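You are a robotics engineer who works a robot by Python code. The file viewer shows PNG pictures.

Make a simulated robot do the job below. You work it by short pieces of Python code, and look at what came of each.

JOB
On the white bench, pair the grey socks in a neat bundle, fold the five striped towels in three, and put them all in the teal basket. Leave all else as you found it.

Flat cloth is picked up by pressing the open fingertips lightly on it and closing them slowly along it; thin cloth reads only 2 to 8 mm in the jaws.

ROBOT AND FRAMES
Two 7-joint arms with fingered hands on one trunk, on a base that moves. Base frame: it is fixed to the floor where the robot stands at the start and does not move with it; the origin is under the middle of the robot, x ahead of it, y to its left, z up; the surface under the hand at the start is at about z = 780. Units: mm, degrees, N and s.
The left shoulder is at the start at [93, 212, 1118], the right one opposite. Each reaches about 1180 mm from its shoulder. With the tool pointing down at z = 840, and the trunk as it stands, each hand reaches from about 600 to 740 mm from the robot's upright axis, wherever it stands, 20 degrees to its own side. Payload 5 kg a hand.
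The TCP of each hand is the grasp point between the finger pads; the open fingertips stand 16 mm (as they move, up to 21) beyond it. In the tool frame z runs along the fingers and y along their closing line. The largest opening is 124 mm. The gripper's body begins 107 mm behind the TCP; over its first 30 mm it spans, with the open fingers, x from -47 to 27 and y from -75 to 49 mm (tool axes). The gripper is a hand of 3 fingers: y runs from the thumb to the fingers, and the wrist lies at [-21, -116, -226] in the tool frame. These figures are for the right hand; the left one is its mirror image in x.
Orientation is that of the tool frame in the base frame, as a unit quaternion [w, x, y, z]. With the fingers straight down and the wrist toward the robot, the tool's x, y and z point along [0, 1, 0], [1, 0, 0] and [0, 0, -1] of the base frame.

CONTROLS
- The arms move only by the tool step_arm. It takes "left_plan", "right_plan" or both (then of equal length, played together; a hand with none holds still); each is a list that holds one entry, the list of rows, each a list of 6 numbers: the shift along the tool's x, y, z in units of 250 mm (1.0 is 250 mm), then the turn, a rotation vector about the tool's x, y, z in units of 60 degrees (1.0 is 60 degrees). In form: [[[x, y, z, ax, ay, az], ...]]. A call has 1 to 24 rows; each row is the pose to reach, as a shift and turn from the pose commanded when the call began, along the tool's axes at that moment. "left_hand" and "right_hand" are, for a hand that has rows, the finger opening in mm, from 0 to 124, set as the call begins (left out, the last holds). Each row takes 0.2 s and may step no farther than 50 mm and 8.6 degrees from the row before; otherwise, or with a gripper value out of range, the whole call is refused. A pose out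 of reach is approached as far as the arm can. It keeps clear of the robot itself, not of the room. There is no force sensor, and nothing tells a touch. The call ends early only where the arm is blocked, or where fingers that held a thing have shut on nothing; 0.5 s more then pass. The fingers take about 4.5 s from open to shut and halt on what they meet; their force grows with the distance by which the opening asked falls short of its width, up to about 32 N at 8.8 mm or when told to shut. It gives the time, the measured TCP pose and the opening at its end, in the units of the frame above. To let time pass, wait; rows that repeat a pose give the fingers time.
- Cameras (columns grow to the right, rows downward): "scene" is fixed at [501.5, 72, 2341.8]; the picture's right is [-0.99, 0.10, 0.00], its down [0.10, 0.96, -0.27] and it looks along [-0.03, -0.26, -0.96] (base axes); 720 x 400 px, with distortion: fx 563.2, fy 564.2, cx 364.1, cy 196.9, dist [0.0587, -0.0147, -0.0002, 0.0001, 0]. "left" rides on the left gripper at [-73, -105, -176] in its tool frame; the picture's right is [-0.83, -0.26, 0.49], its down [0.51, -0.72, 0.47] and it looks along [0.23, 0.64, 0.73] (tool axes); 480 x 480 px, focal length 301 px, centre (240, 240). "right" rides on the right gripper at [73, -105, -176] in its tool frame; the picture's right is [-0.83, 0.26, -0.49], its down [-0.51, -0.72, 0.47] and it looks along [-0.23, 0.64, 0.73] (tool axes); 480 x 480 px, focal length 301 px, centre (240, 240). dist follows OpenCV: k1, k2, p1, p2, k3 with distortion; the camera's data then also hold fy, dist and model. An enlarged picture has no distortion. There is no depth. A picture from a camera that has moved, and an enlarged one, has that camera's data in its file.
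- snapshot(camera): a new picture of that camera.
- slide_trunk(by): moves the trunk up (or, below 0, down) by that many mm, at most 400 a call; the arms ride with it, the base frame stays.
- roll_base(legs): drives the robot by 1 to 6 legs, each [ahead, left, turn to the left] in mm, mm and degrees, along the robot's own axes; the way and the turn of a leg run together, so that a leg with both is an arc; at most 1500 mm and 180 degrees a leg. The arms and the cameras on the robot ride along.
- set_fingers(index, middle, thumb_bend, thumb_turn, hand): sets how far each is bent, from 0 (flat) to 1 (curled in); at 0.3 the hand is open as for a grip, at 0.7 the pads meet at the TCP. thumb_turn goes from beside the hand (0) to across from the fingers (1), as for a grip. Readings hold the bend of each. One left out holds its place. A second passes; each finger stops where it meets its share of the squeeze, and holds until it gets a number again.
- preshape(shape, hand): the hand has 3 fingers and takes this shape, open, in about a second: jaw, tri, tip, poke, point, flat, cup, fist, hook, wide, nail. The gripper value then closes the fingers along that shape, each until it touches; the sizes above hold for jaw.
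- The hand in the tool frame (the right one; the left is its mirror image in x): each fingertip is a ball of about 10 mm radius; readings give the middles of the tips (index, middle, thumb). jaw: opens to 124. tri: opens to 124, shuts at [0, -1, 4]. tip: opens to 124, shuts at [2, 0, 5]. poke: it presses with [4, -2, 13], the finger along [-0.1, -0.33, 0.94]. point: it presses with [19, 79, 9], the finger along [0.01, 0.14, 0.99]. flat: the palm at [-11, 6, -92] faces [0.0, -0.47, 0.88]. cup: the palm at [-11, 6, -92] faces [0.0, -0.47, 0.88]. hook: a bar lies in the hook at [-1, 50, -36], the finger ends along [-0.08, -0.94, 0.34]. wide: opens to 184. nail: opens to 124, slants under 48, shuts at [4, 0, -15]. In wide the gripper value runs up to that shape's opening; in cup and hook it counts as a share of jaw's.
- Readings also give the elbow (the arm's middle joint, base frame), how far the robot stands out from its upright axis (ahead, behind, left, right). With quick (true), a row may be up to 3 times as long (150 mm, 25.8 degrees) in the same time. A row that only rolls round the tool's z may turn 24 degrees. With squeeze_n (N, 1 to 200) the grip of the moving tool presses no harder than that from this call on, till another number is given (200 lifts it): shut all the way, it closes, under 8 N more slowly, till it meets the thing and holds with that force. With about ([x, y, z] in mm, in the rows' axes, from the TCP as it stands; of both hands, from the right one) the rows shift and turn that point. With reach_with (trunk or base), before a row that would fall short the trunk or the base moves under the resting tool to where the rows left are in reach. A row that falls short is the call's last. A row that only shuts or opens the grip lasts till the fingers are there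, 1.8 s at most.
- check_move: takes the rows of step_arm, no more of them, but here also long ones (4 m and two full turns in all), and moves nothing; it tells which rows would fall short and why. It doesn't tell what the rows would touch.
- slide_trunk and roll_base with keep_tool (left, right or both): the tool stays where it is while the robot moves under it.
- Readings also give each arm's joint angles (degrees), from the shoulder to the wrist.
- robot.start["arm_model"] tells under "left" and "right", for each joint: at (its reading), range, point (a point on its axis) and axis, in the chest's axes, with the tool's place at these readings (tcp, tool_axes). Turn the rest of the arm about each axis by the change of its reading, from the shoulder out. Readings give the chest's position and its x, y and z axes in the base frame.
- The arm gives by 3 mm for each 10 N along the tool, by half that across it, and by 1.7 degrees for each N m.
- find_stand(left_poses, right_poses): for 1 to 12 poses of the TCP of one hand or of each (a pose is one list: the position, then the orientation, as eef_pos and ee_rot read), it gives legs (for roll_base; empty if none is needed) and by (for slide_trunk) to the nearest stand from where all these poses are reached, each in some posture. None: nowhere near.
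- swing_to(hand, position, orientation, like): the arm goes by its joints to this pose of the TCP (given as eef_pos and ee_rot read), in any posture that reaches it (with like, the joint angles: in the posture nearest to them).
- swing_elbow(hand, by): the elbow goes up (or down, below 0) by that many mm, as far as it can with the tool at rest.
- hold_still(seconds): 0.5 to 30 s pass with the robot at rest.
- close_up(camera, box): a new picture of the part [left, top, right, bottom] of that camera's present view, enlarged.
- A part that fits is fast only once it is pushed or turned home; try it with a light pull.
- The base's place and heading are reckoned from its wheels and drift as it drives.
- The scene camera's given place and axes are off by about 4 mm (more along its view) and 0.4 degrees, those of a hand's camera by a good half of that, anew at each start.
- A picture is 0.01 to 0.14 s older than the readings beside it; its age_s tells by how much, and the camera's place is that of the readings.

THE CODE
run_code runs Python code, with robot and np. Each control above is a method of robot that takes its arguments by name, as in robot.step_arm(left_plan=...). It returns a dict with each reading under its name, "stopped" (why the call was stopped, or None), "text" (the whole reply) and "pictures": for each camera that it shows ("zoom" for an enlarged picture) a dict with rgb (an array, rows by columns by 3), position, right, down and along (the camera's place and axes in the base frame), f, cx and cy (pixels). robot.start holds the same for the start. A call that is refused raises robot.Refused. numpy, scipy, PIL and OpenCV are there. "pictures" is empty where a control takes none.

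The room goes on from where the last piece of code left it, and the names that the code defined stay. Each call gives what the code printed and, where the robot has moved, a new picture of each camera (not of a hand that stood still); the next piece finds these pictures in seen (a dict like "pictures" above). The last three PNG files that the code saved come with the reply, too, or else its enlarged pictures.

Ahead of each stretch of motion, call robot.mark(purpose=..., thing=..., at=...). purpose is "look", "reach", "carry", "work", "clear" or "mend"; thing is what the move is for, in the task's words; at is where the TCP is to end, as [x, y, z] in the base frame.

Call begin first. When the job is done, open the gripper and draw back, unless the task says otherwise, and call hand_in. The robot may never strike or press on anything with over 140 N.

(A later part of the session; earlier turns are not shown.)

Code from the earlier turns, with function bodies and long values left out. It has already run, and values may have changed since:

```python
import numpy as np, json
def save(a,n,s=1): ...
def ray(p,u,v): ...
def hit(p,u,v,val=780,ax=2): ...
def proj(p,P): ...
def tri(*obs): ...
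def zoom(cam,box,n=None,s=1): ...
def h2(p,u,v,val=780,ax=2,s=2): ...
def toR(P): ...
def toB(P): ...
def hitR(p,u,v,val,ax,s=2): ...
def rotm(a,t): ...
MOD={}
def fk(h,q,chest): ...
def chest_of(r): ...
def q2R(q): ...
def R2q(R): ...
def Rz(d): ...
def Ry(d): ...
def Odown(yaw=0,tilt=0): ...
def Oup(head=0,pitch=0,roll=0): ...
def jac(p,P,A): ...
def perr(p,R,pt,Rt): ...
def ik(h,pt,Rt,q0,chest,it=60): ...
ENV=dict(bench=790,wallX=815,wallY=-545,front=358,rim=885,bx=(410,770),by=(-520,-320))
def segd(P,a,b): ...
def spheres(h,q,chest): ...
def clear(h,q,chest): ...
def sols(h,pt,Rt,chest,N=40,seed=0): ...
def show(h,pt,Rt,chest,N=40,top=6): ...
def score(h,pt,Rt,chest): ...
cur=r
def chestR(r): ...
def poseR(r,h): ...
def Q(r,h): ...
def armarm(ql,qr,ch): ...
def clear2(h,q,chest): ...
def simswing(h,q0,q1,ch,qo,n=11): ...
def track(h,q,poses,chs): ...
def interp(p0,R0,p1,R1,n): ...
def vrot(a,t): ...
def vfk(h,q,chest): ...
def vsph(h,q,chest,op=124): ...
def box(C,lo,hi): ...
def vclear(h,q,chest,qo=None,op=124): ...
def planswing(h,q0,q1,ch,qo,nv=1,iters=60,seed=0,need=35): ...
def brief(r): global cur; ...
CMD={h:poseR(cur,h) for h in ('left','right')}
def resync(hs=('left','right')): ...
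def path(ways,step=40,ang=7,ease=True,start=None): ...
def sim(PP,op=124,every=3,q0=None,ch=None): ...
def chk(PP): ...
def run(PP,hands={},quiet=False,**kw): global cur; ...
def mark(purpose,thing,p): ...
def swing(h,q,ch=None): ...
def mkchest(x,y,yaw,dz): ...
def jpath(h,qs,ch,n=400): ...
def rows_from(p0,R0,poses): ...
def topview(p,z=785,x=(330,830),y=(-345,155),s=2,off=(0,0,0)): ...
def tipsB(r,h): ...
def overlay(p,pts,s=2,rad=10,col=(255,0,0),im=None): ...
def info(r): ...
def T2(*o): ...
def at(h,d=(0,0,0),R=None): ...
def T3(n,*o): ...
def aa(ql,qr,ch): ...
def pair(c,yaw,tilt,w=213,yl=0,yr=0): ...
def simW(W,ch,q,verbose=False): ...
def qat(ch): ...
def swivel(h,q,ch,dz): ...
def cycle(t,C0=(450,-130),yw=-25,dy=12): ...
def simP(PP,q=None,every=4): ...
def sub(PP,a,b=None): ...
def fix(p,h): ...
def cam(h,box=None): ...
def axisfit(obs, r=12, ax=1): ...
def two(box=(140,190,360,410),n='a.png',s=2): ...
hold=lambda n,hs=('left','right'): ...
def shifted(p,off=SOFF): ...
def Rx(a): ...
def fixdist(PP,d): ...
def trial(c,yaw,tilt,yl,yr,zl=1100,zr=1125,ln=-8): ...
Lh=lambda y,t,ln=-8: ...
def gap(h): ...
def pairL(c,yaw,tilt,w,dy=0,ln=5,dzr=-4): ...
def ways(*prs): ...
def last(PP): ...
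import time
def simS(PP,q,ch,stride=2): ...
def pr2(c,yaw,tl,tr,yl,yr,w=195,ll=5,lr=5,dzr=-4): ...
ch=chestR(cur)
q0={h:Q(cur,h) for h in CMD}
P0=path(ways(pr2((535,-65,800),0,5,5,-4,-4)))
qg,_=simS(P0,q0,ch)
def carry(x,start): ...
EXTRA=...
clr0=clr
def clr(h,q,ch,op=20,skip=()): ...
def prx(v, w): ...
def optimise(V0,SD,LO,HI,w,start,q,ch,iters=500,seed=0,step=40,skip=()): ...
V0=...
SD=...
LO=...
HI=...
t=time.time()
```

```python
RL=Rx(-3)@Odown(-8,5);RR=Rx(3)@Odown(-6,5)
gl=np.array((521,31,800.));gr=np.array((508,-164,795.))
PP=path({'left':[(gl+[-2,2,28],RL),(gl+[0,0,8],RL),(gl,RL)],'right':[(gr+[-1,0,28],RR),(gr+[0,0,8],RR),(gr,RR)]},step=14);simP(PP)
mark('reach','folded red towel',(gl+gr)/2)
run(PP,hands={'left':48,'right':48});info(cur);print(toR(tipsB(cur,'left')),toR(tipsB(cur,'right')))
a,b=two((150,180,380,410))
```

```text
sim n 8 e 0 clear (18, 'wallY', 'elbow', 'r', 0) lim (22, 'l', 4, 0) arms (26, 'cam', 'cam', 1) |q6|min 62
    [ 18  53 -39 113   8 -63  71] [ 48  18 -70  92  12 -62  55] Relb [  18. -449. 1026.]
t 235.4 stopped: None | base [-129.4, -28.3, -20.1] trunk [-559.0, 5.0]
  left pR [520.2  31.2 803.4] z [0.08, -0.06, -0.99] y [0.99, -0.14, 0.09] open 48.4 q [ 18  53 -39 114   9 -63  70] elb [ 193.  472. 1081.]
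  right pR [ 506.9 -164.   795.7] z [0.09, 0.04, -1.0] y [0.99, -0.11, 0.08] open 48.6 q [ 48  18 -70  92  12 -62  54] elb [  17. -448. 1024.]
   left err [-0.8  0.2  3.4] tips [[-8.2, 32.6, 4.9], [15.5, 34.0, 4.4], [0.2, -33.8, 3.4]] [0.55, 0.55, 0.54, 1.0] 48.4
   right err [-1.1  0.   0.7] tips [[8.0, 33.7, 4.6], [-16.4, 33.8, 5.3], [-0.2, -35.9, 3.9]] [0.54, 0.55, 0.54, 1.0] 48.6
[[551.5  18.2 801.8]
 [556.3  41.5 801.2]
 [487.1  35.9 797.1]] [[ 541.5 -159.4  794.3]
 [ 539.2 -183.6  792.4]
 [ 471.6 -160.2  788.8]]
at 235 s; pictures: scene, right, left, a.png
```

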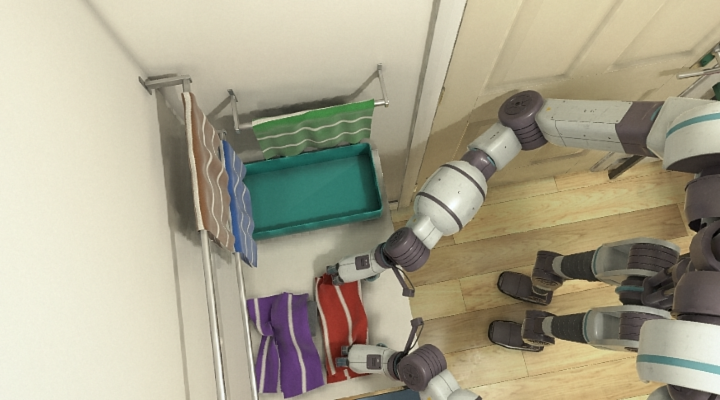

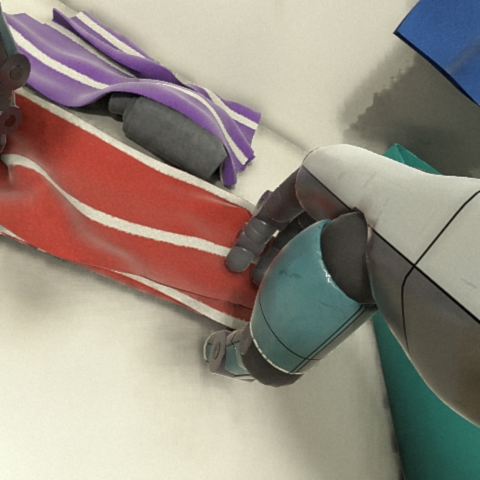

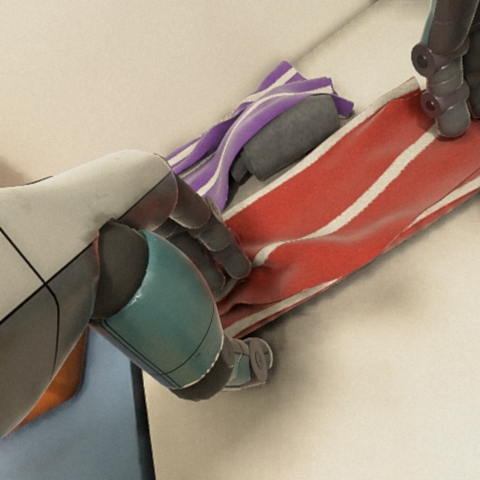

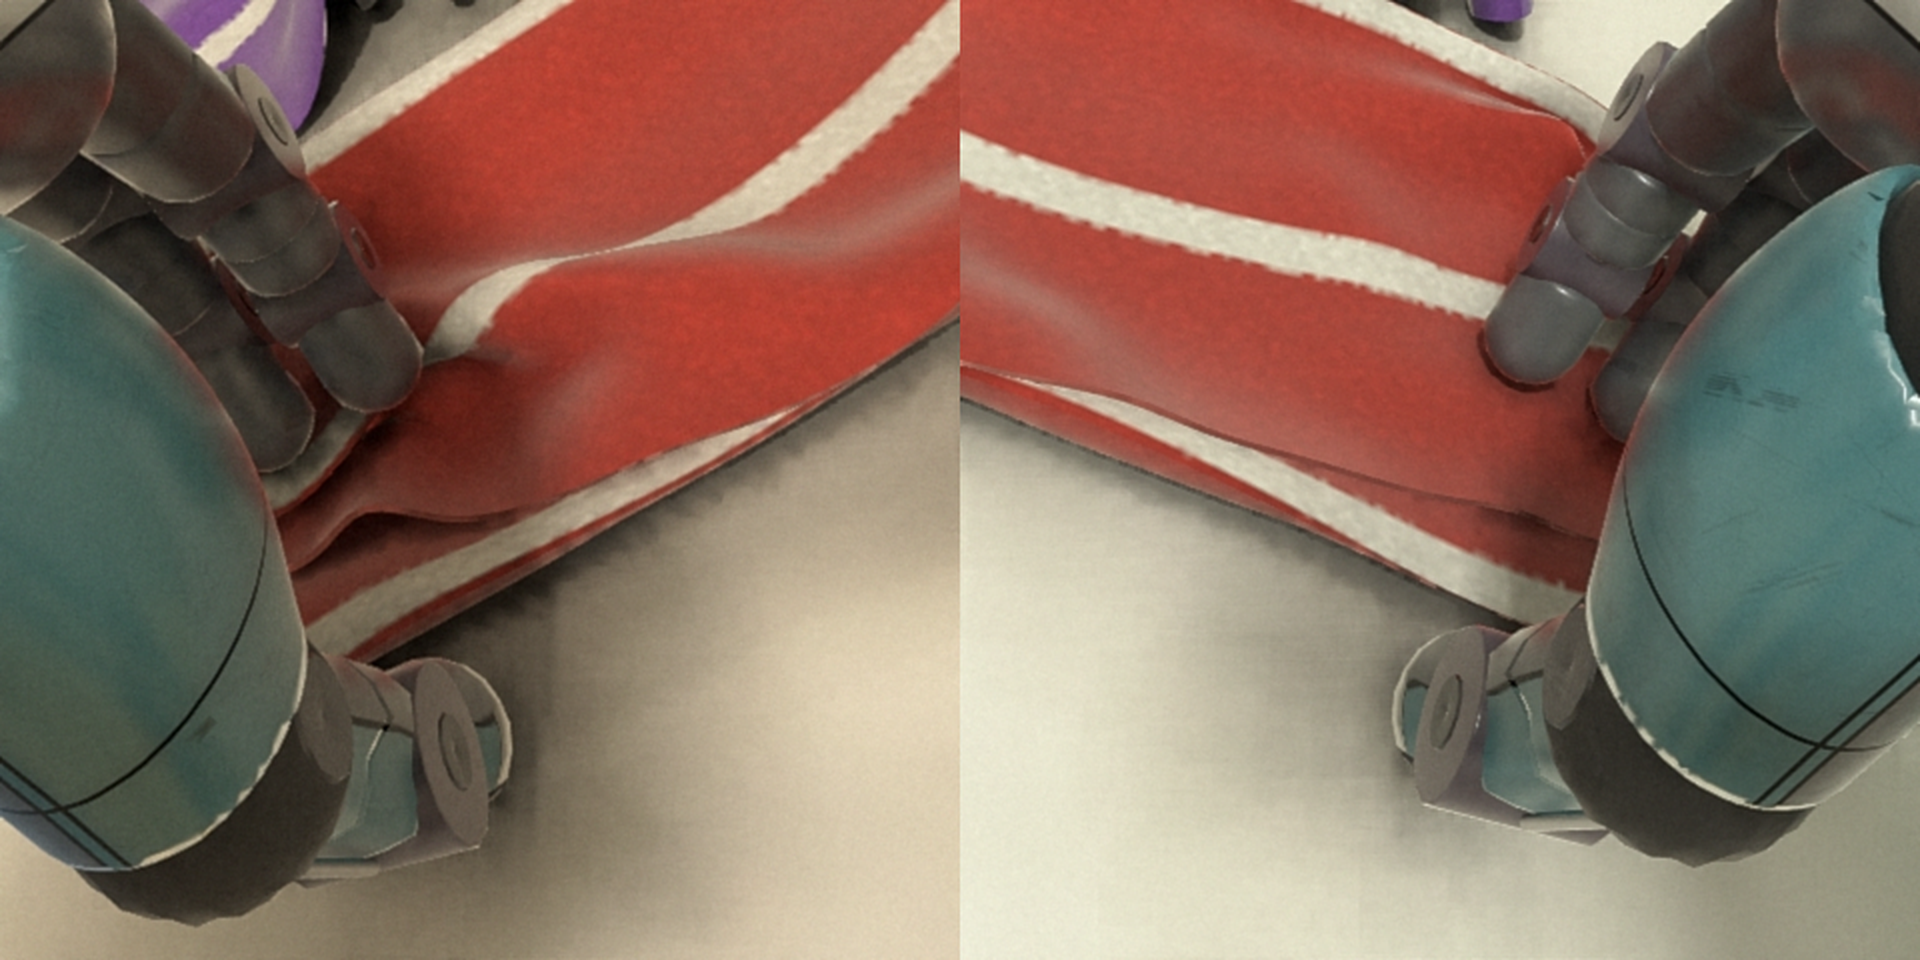

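```python
def closing(h,op0,Rf,t0,t1,dz=0,n=11,anchor='F',shift=0):
    """rows that keep the finger (F) or thumb (T) tip in place while the jaw shuts; Rf(tilt)->R"""
    p,R=CMD[h];s=1 if anchor=='F' else -1
    A=p+R@np.array([0,s*(op0/2+10),4.5])+[0,0,dz];out=[]
    for k in range(n+1):
        f=k/n;Rk=Rf(t0+(t1-t0)*f);u=Rk[:,1]*[1,1,0]
        out.append((A+u*shift*f-Rk@np.array([0,s*((op0*(1-f)+6*f)/2+10),4.5]),Rk))
    return out
PP={'left':closing('left',48,lambda t:Rx(-3)@Odown(-8,t),9,16,dz=1.5),'right':closing('right',48,lambda t:Rx(3)@Odown(-6,t),5.5,11,dz=-.8)}
mark('work','folded red towel',(PP['left'][-1][0]+PP['right'][-1][0])/2)
run(sub(PP,0,1),quiet=True)
PP=sub(PP,1);PP={h:PP[h]+[PP[h][-1]]*3 for h in PP}
run(PP,hands={'left':0,'right':0},squeeze_n=6);info(cur);print(gap('left'),gap('right'))
a,b=two((150,180,380,410))
```

```text
t 239.2 stopped: None | base [-129.4, -28.4, -20.1] trunk [-559.0, 5.0]
  left pR [540.2  27.1 805.8] z [0.27, -0.09, -0.96] y [0.95, -0.12, 0.28] open 0.0 q [ 14  51 -37 113  -7 -58  77] elb [ 168.  469. 1061.]
  right pR [ 527.5 -166.6  797.5] z [0.19, 0.03, -0.98] y [0.98, -0.12, 0.18] open 0.0 q [ 47  18 -70  91   6 -58  58] elb [  14. -442. 1019.]
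   left err [-1.1 -1.   4.9] tips [[-7.6, 2.6, 5.1], [14.6, 4.1, 5.2], [-1.5, -12.7, 4.3]] [0.7, 0.71, 0.69, 1.0] 0.0
   right err [-1.1 -0.4  3. ] tips [[9.8, 3.9, 4.9], [-16.1, 5.2, 6.2], [0.5, -14.7, 5.1]] [0.68, 0.7, 0.7, 1.0] 0.0
[16.5 23.3] [20.8 25.9]
at 239 s; pictures: scene, right, left, a.png
```

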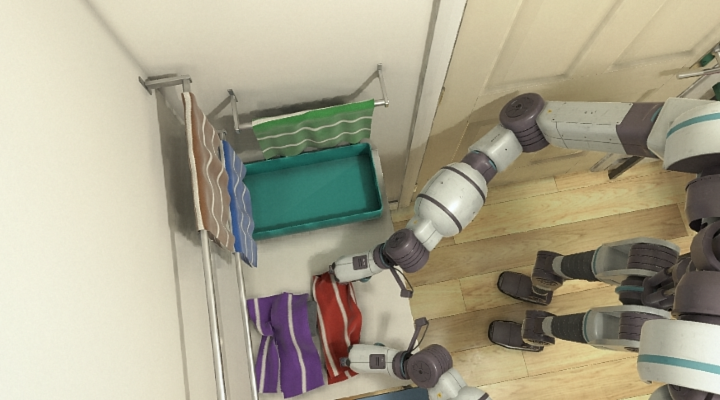

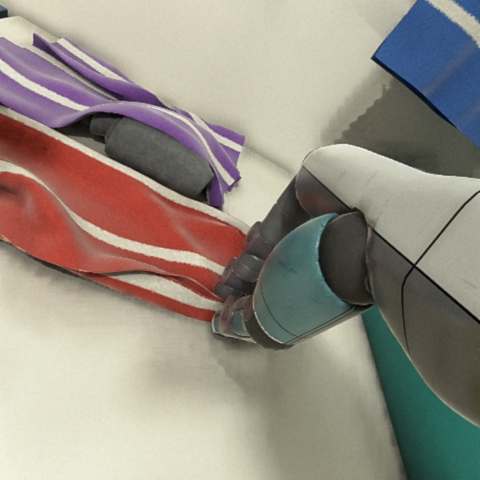

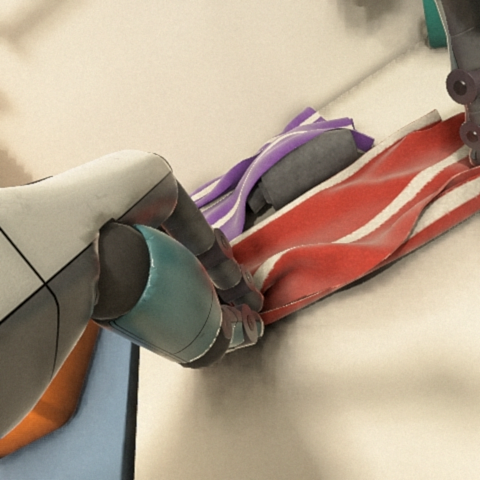

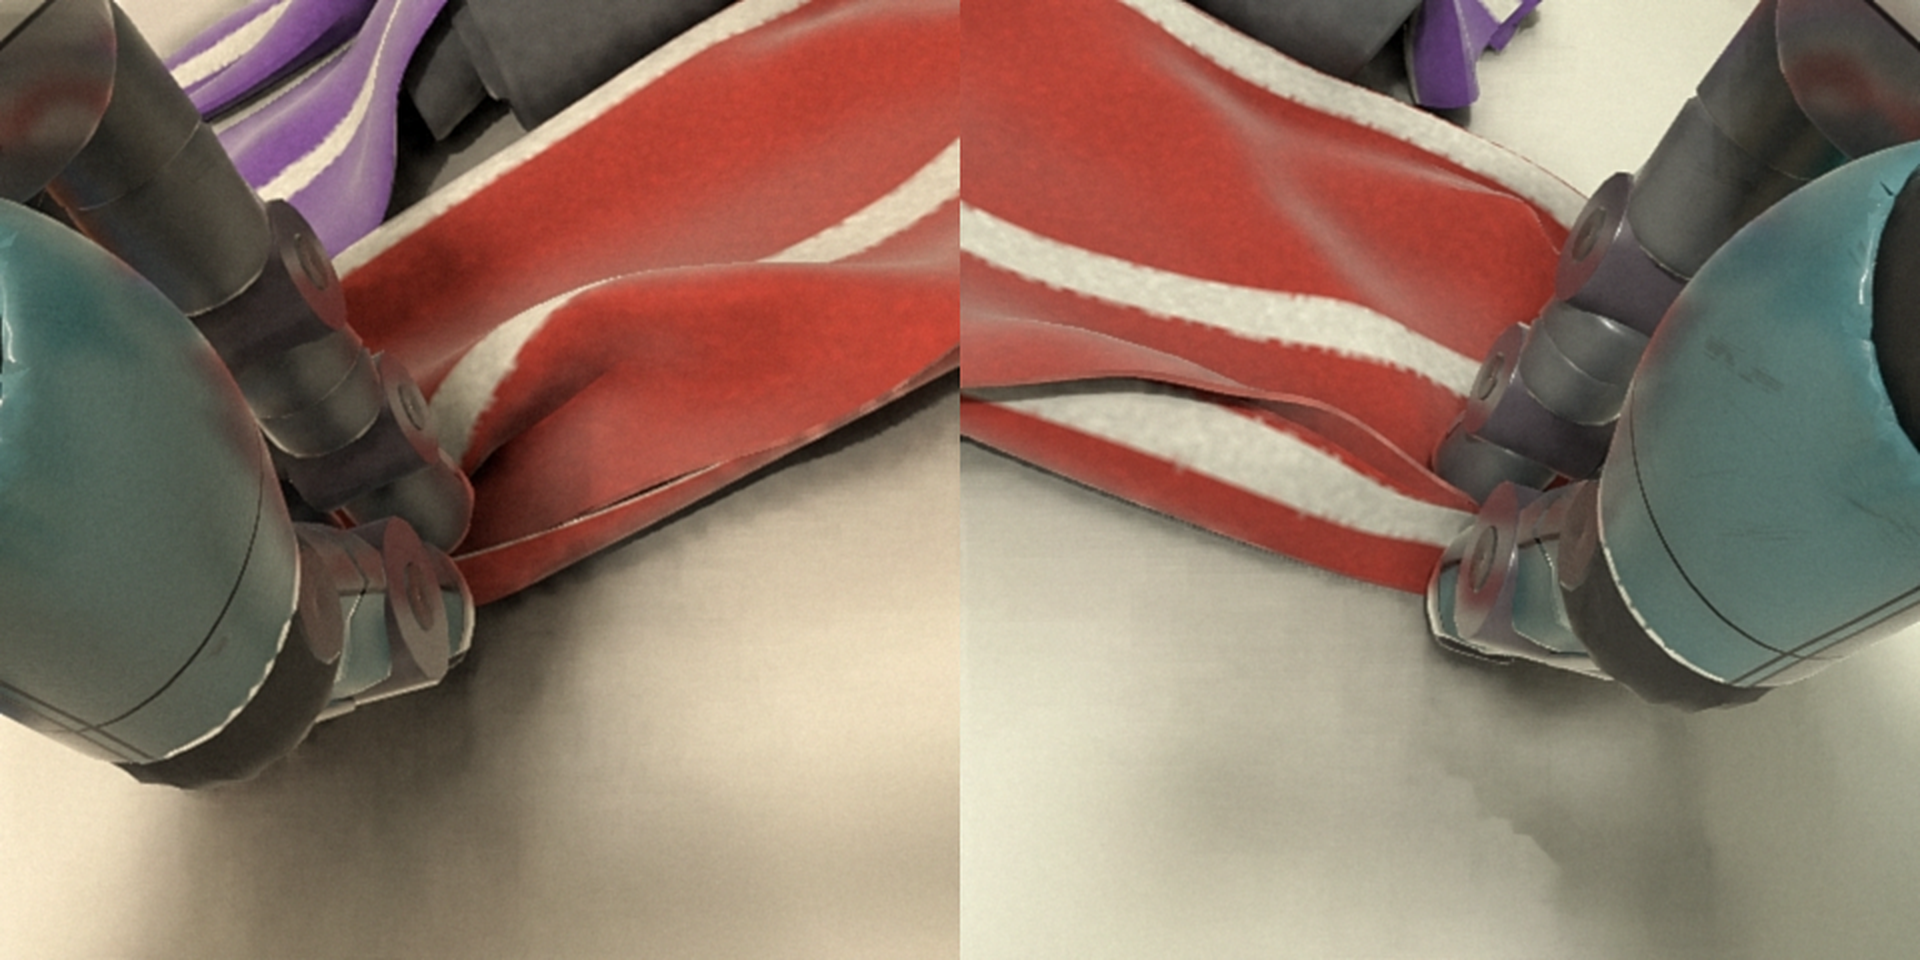

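```python
mark('carry','folded red towel',(535,-70,835))
D=[(0,0,3),(0,0,6),(0,0,10),(0,0,15),(1,0,22),(2,0,30),(3,0,38)]
run({h:[at(h,d) for d in D] for h in CMD},squeeze_n=14);info(cur);print(gap('left'),gap('right'))
a,b=two((150,200,380,430))
```

```text
t 241.3 stopped: None | base [-129.4, -28.4, -20.1] trunk [-559.0, 5.0]
  left pR [544.6  27.5 838.6] z [0.27, -0.09, -0.96] y [0.95, -0.12, 0.28] open 0.0 q [ 15  53 -36 116  -4 -61  76] elb [ 179.  476. 1076.]
  right pR [ 531.6 -166.5  833.6] z [0.19, 0.03, -0.98] y [0.98, -0.12, 0.18] open 0.0 q [ 48  18 -69  94   8 -61  57] elb [  23. -451. 1031.]
   left err [ 0.3 -0.7 -0.3] tips [[-8.4, 0.6, 4.7], [16.0, 1.5, 4.8], [2.2, -12.3, 2.8]] [0.71, 0.72, 0.69, 1.0] 0.0
   right err [ 0.  -0.3  1.1] tips [[6.8, 3.5, 4.9], [-15.0, 4.8, 6.2], [-1.6, -14.0, 5.9]] [0.69, 0.71, 0.7, 1.0] 0.0
[16.8 19.6] [19.4 23.1]
at 241 s; pictures: scene, right, left, a.png
```

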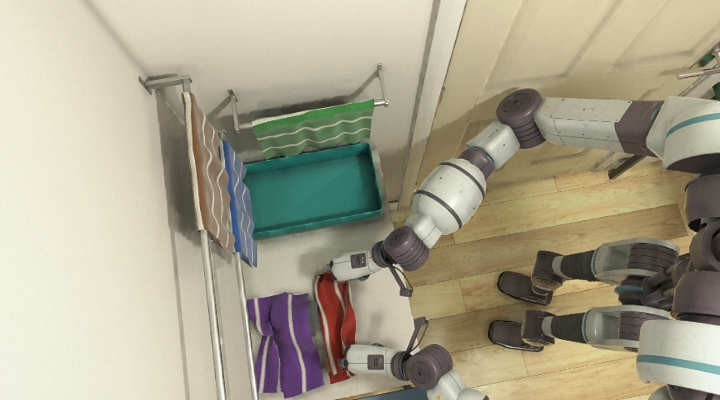

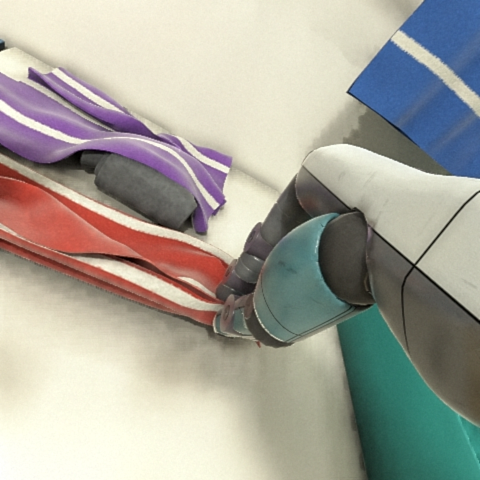

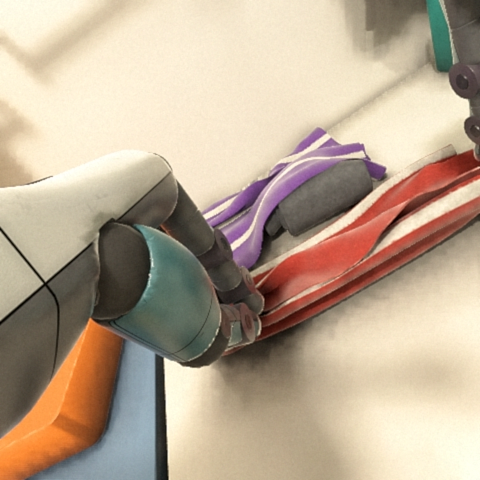

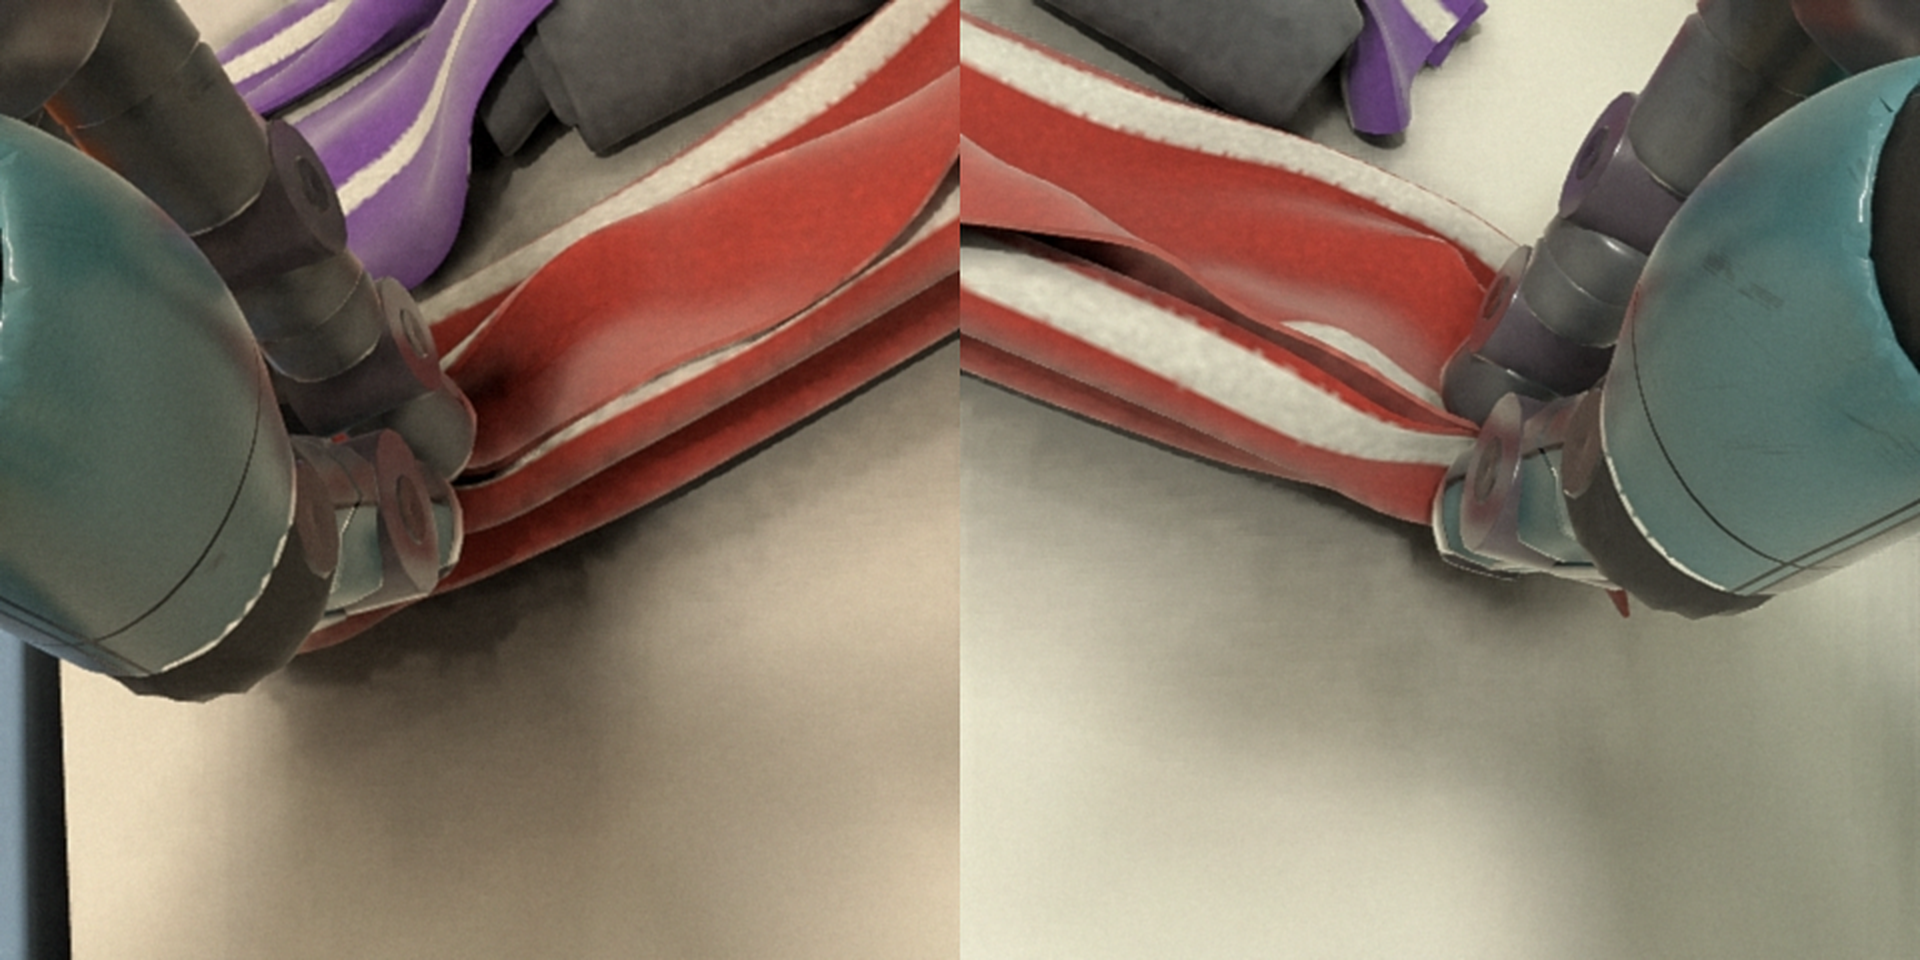

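```python
mark('carry','folded red towel',(556,-80,915))
PP=path(ways(pr2((556,-78,915),-8,14,16,-5,-4,w=193,ll=3,lr=5)),step=16);simP(PP)
run(PP);info(cur);print(gap('left'),gap('right'))
L=cam('left');R_=cam('right');save(np.hstack([L['rgb'],R_['rgb']]),'a.png',2)
z=zoom('scene',[240,230,420,400]);save(z['rgb'],'s.png',2)
```

```text
sim n 8 e 0 clear (25, 'wallY', 'elbow', 'r', 3) lim (25, 'l', 4, 7) arms (26, 'cam', 'cam', 6) |q6|min 61
    [ 23  57 -36 119  10 -62  67] [ 49  18 -65 100   3 -68  62] Relb [  27. -453. 1036.]
t 243.6 stopped: None | base [-129.4, -28.4, -20.1] trunk [-559.0, 5.0]
  left pR [569.6  17.1 914.2] z [0.23, -0.1, -0.97] y [0.95, -0.21, 0.24] open 0.0 q [ 24  57 -36 118  10 -62  67] elb [ 219.  482. 1116.]
  right pR [ 542.3 -173.6  911.1] z [0.28, 0.03, -0.96] y [0.94, -0.22, 0.27] open 0.0 q [ 49  18 -65 100   3 -68  62] elb [  27. -453. 1035.]
   left err [ 0.2 -0.5 -0.8] tips [[-8.4, 0.6, 4.7], [15.7, 1.0, 4.1], [2.2, -12.3, 2.8]] [0.71, 0.72, 0.69, 1.0] 0.0
   right err [-0.3 -0.   0.1] tips [[6.8, 3.5, 4.9], [-15.0, 4.8, 6.2], [-1.6, -14.0, 5.9]] [0.69, 0.71, 0.7, 1.0] 0.0
[16.8 19. ] [19.4 23.1]
at 245 s; pictures: scene, right, left, a.png, s.png
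```

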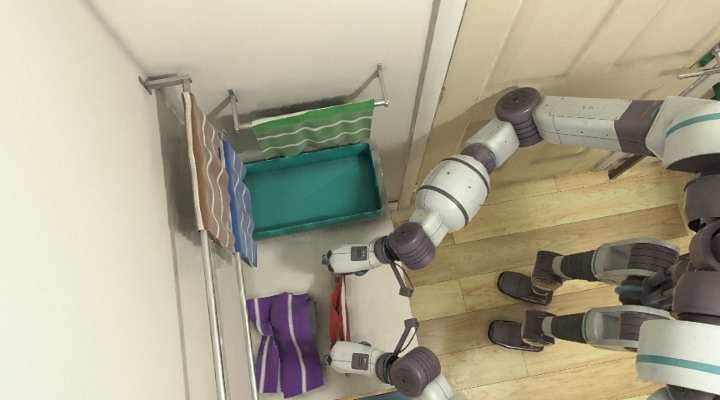

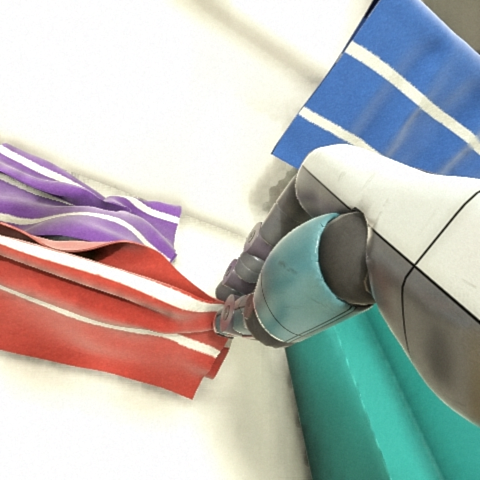

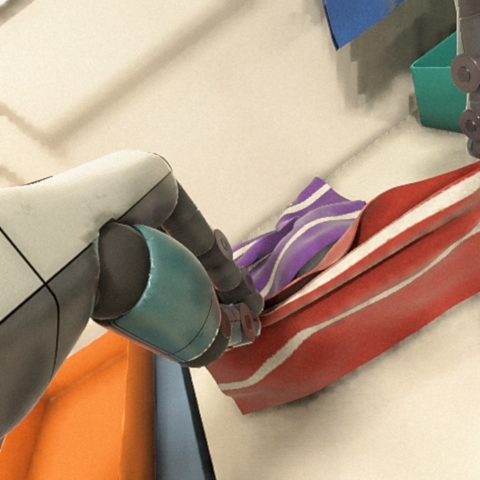

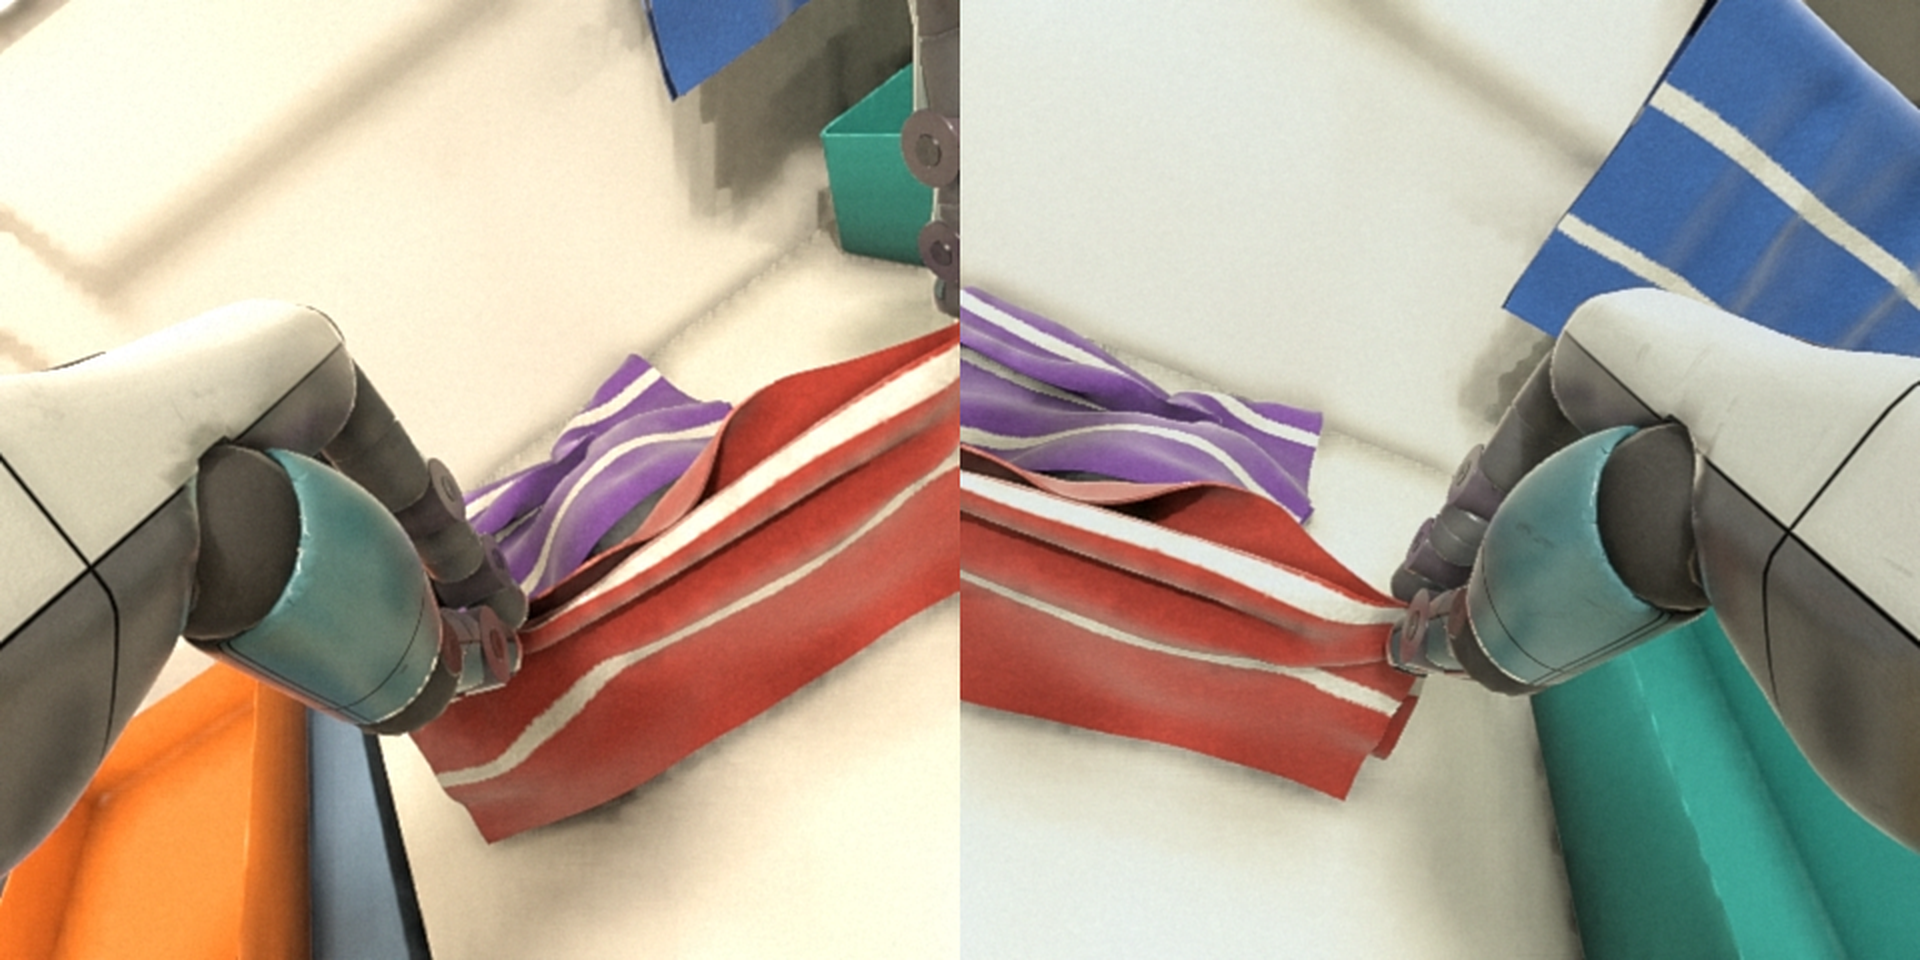

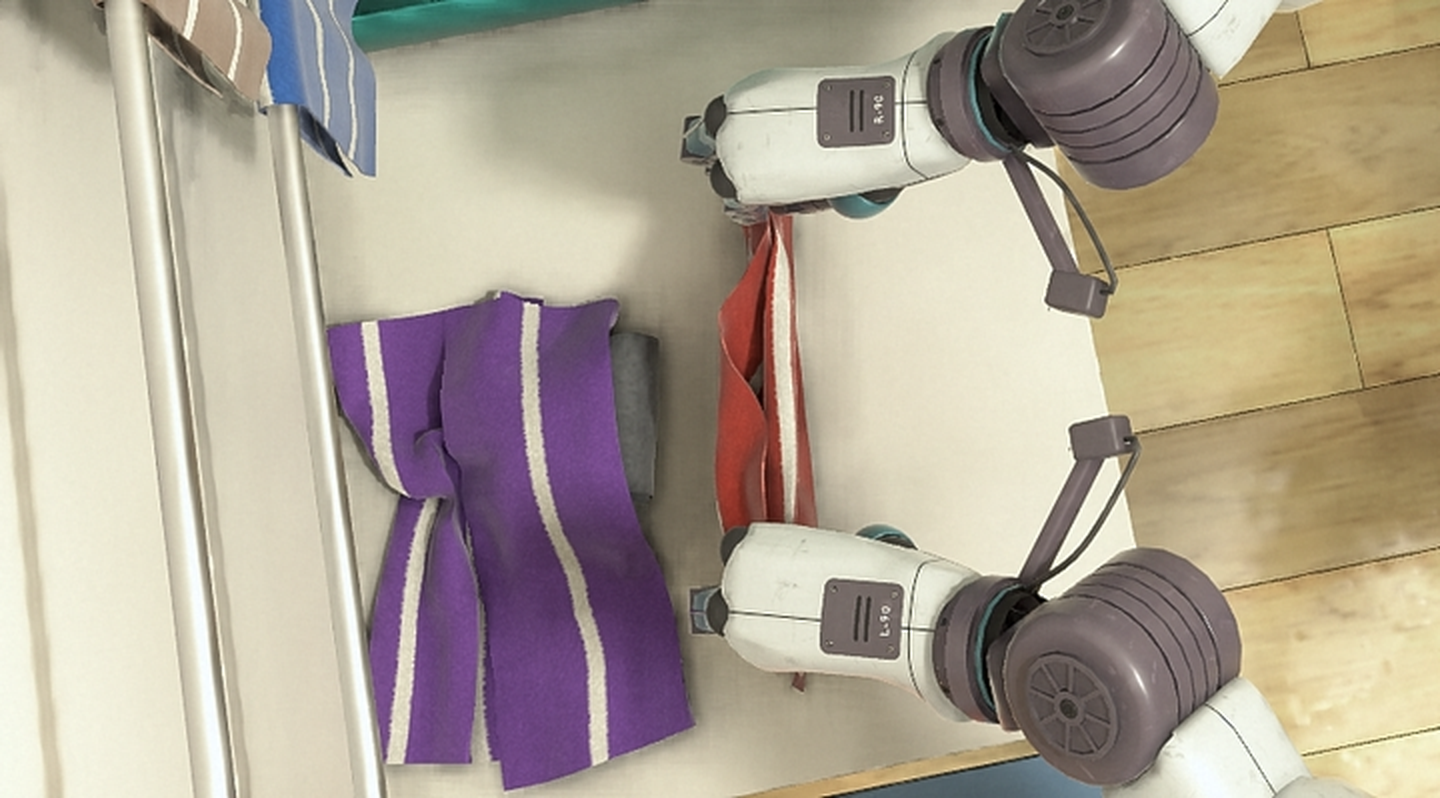

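```python
zs=shifted(z);T3('Lcorner',(L,490,842),(zs,797,690));print(hitR(R_,1345-960,798,540,0),hitR(R_,1385-960,757,550,0))
ENV['by']=(-513,-321)
ch=chestR(cur);qq={h:Q(cur,h) for h in CMD}
V0=np.array([[575,-200,1005,-40,24,34,4,0,4,8],[555,-375,1003,-82,35,40,9,10,5,14],[550,-472,905,-90,36,38,12,8,5,5],[550,-390,808,-90,-6,-5,16,10,2,0]],float)
SD=np.array([[12,12,0,5,4,4,4,4,3,3],[5,5,0,3,4,4,4,4,3,3],[0,3,0,0,3,3,3,3,3,3],[0,0,0,0,2,2,3,3,3,3]],float)
LO=V0-np.array([[50,30,0,20,20,20,25,25,20,20],[10,15,0,5,20,20,20,20,20,20],[0,10,0,0,10,10,16,16,15,15],[0,0,0,0,5,5,16,16,10,10]])
HI=V0+np.array([[50,40,0,20,20,20,25,25,20,20],[30,15,0,15,20,20,15,20,20,20],[0,7,0,0,15,15,10,12,10,10],[0,0,0,0,6,6,4,8,6,6]])
V=optimise(V0,SD,LO,HI,193,dict(CMD),qq,ch,500,step=30);print(V)
PP=path(ways(*[prx(v,193) for v in V[:3]]),step=32);q=simP(PP);simP(path(ways(prx(V[3],193)),start=last(PP),step=20),q)
```

```text
Lcorner        [569.1  82.3 791.7] [5.1, 5.1]
[ 540.  -205.5  749.9] [ 550.  -214.6  779.1]
369 [10. 11. 23.  0.] [ 74.  10. -85.  40.  85. -45. -23.] [  37.    9.  -40.   85.  -12. -104.   83.]
[[ 551. -206. 1005.  -50.   16.   42.    1.    6.   -1.   10.]
 [ 559. -360. 1003.  -87.   42.   32.   13.   17.   10.   22.]
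 [ 550. -467.  905.  -90.   40.   49.   21.   19.    9.    5.]
 [ 550. -390.  808.  -90.   -8.    1.   16.   11.   -1.   -4.]]
sim n 20 e 0 clear (12, 'green', 'kn', 'l', 16) lim (11, 'r', 6, 13) arms (24, 'cam', 'cam', 0) |q6|min 18
    [ 57  16 -55  58  99 -18 -46] [  38   20  -60   90  -52 -100   96] Relb [ -45. -442.  987.]
sim n 10 e 0 clear (9, 'basket', 'h4', 'r', 9) lim (11, 'r', 6, 7) arms (32, 'cam', 'cam', 9) |q6|min 18
    [ 73   9 -81  40  81 -47 -23] [  37    9  -39   85  -14 -104   83] Relb [  -4. -367.  971.]
at 245 s; pictures: none, as the robot has not moved
```

```python
V[0,2]=1008;V[1,2]=1012;V[1,0]=553;V[2,0]=546;V[3,0]=546
PP=path(ways(*[prx(v,193) for v in V[:2]],prx(np.r_[548,-415,965,-90,41,38,16,18,10,15],193)),step=30,ang=6);simP(PP)
mark('carry','folded red towel',(546,-390,808))
run(PP);info(cur);print(gap('left'),gap('right'))
L=cam('left');R_=cam('right');save(np.hstack([L['rgb'],R_['rgb']]),'a.png',2)
z=zoom('scene',[210,90,430,290]);save(z['rgb'],'s.png',2)
```

```text
sim n 20 e 0 clear (14, 'green', 'kn', 'r', 19) lim (10, 'r', 6, 16) arms (24, 'cam', 'cam', 1) |q6|min 23
    [ 56  23 -52  68 101 -24 -46] [  37   18  -56  101  -47 -104   95] Relb [ -41. -429.  982.]
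t 249.2 stopped: None | base [-129.4, -28.3, -20.1] trunk [-559.0, 5.0]
  left pR [ 644.5 -415.7  964.1] z [0.05, -0.63, -0.77] y [0.32, -0.72, 0.61] open 0.0 q [ 55  22 -50  67 100 -26 -46] elb [ 343.  165. 1083.]
  right pR [ 451.3 -415.1  961.6] z [0.39, -0.59, -0.71] y [0.08, -0.75, 0.66] open 0.0 q [ 33  15 -50 101 -53 -99  91] elb [ -56. -395.  959.]
   left err [-0.  -0.7 -0.9] tips [[-8.4, 0.6, 4.7], [15.7, 1.0, 4.1], [2.2, -12.3, 2.8]] [0.71, 0.72, 0.69, 1.0] 0.0
   right err [-0.2 -0.1  0.6] tips [[6.8, 3.5, 4.9], [-15.4, 3.1, 6.1], [-1.0, -14.7, 6.4]] [0.69, 0.71, 0.7, 1.0] 0.0
[16.8 19. ] [19.9 22.9]
at 250 s; pictures: scene, right, left, a.png, s.png
```

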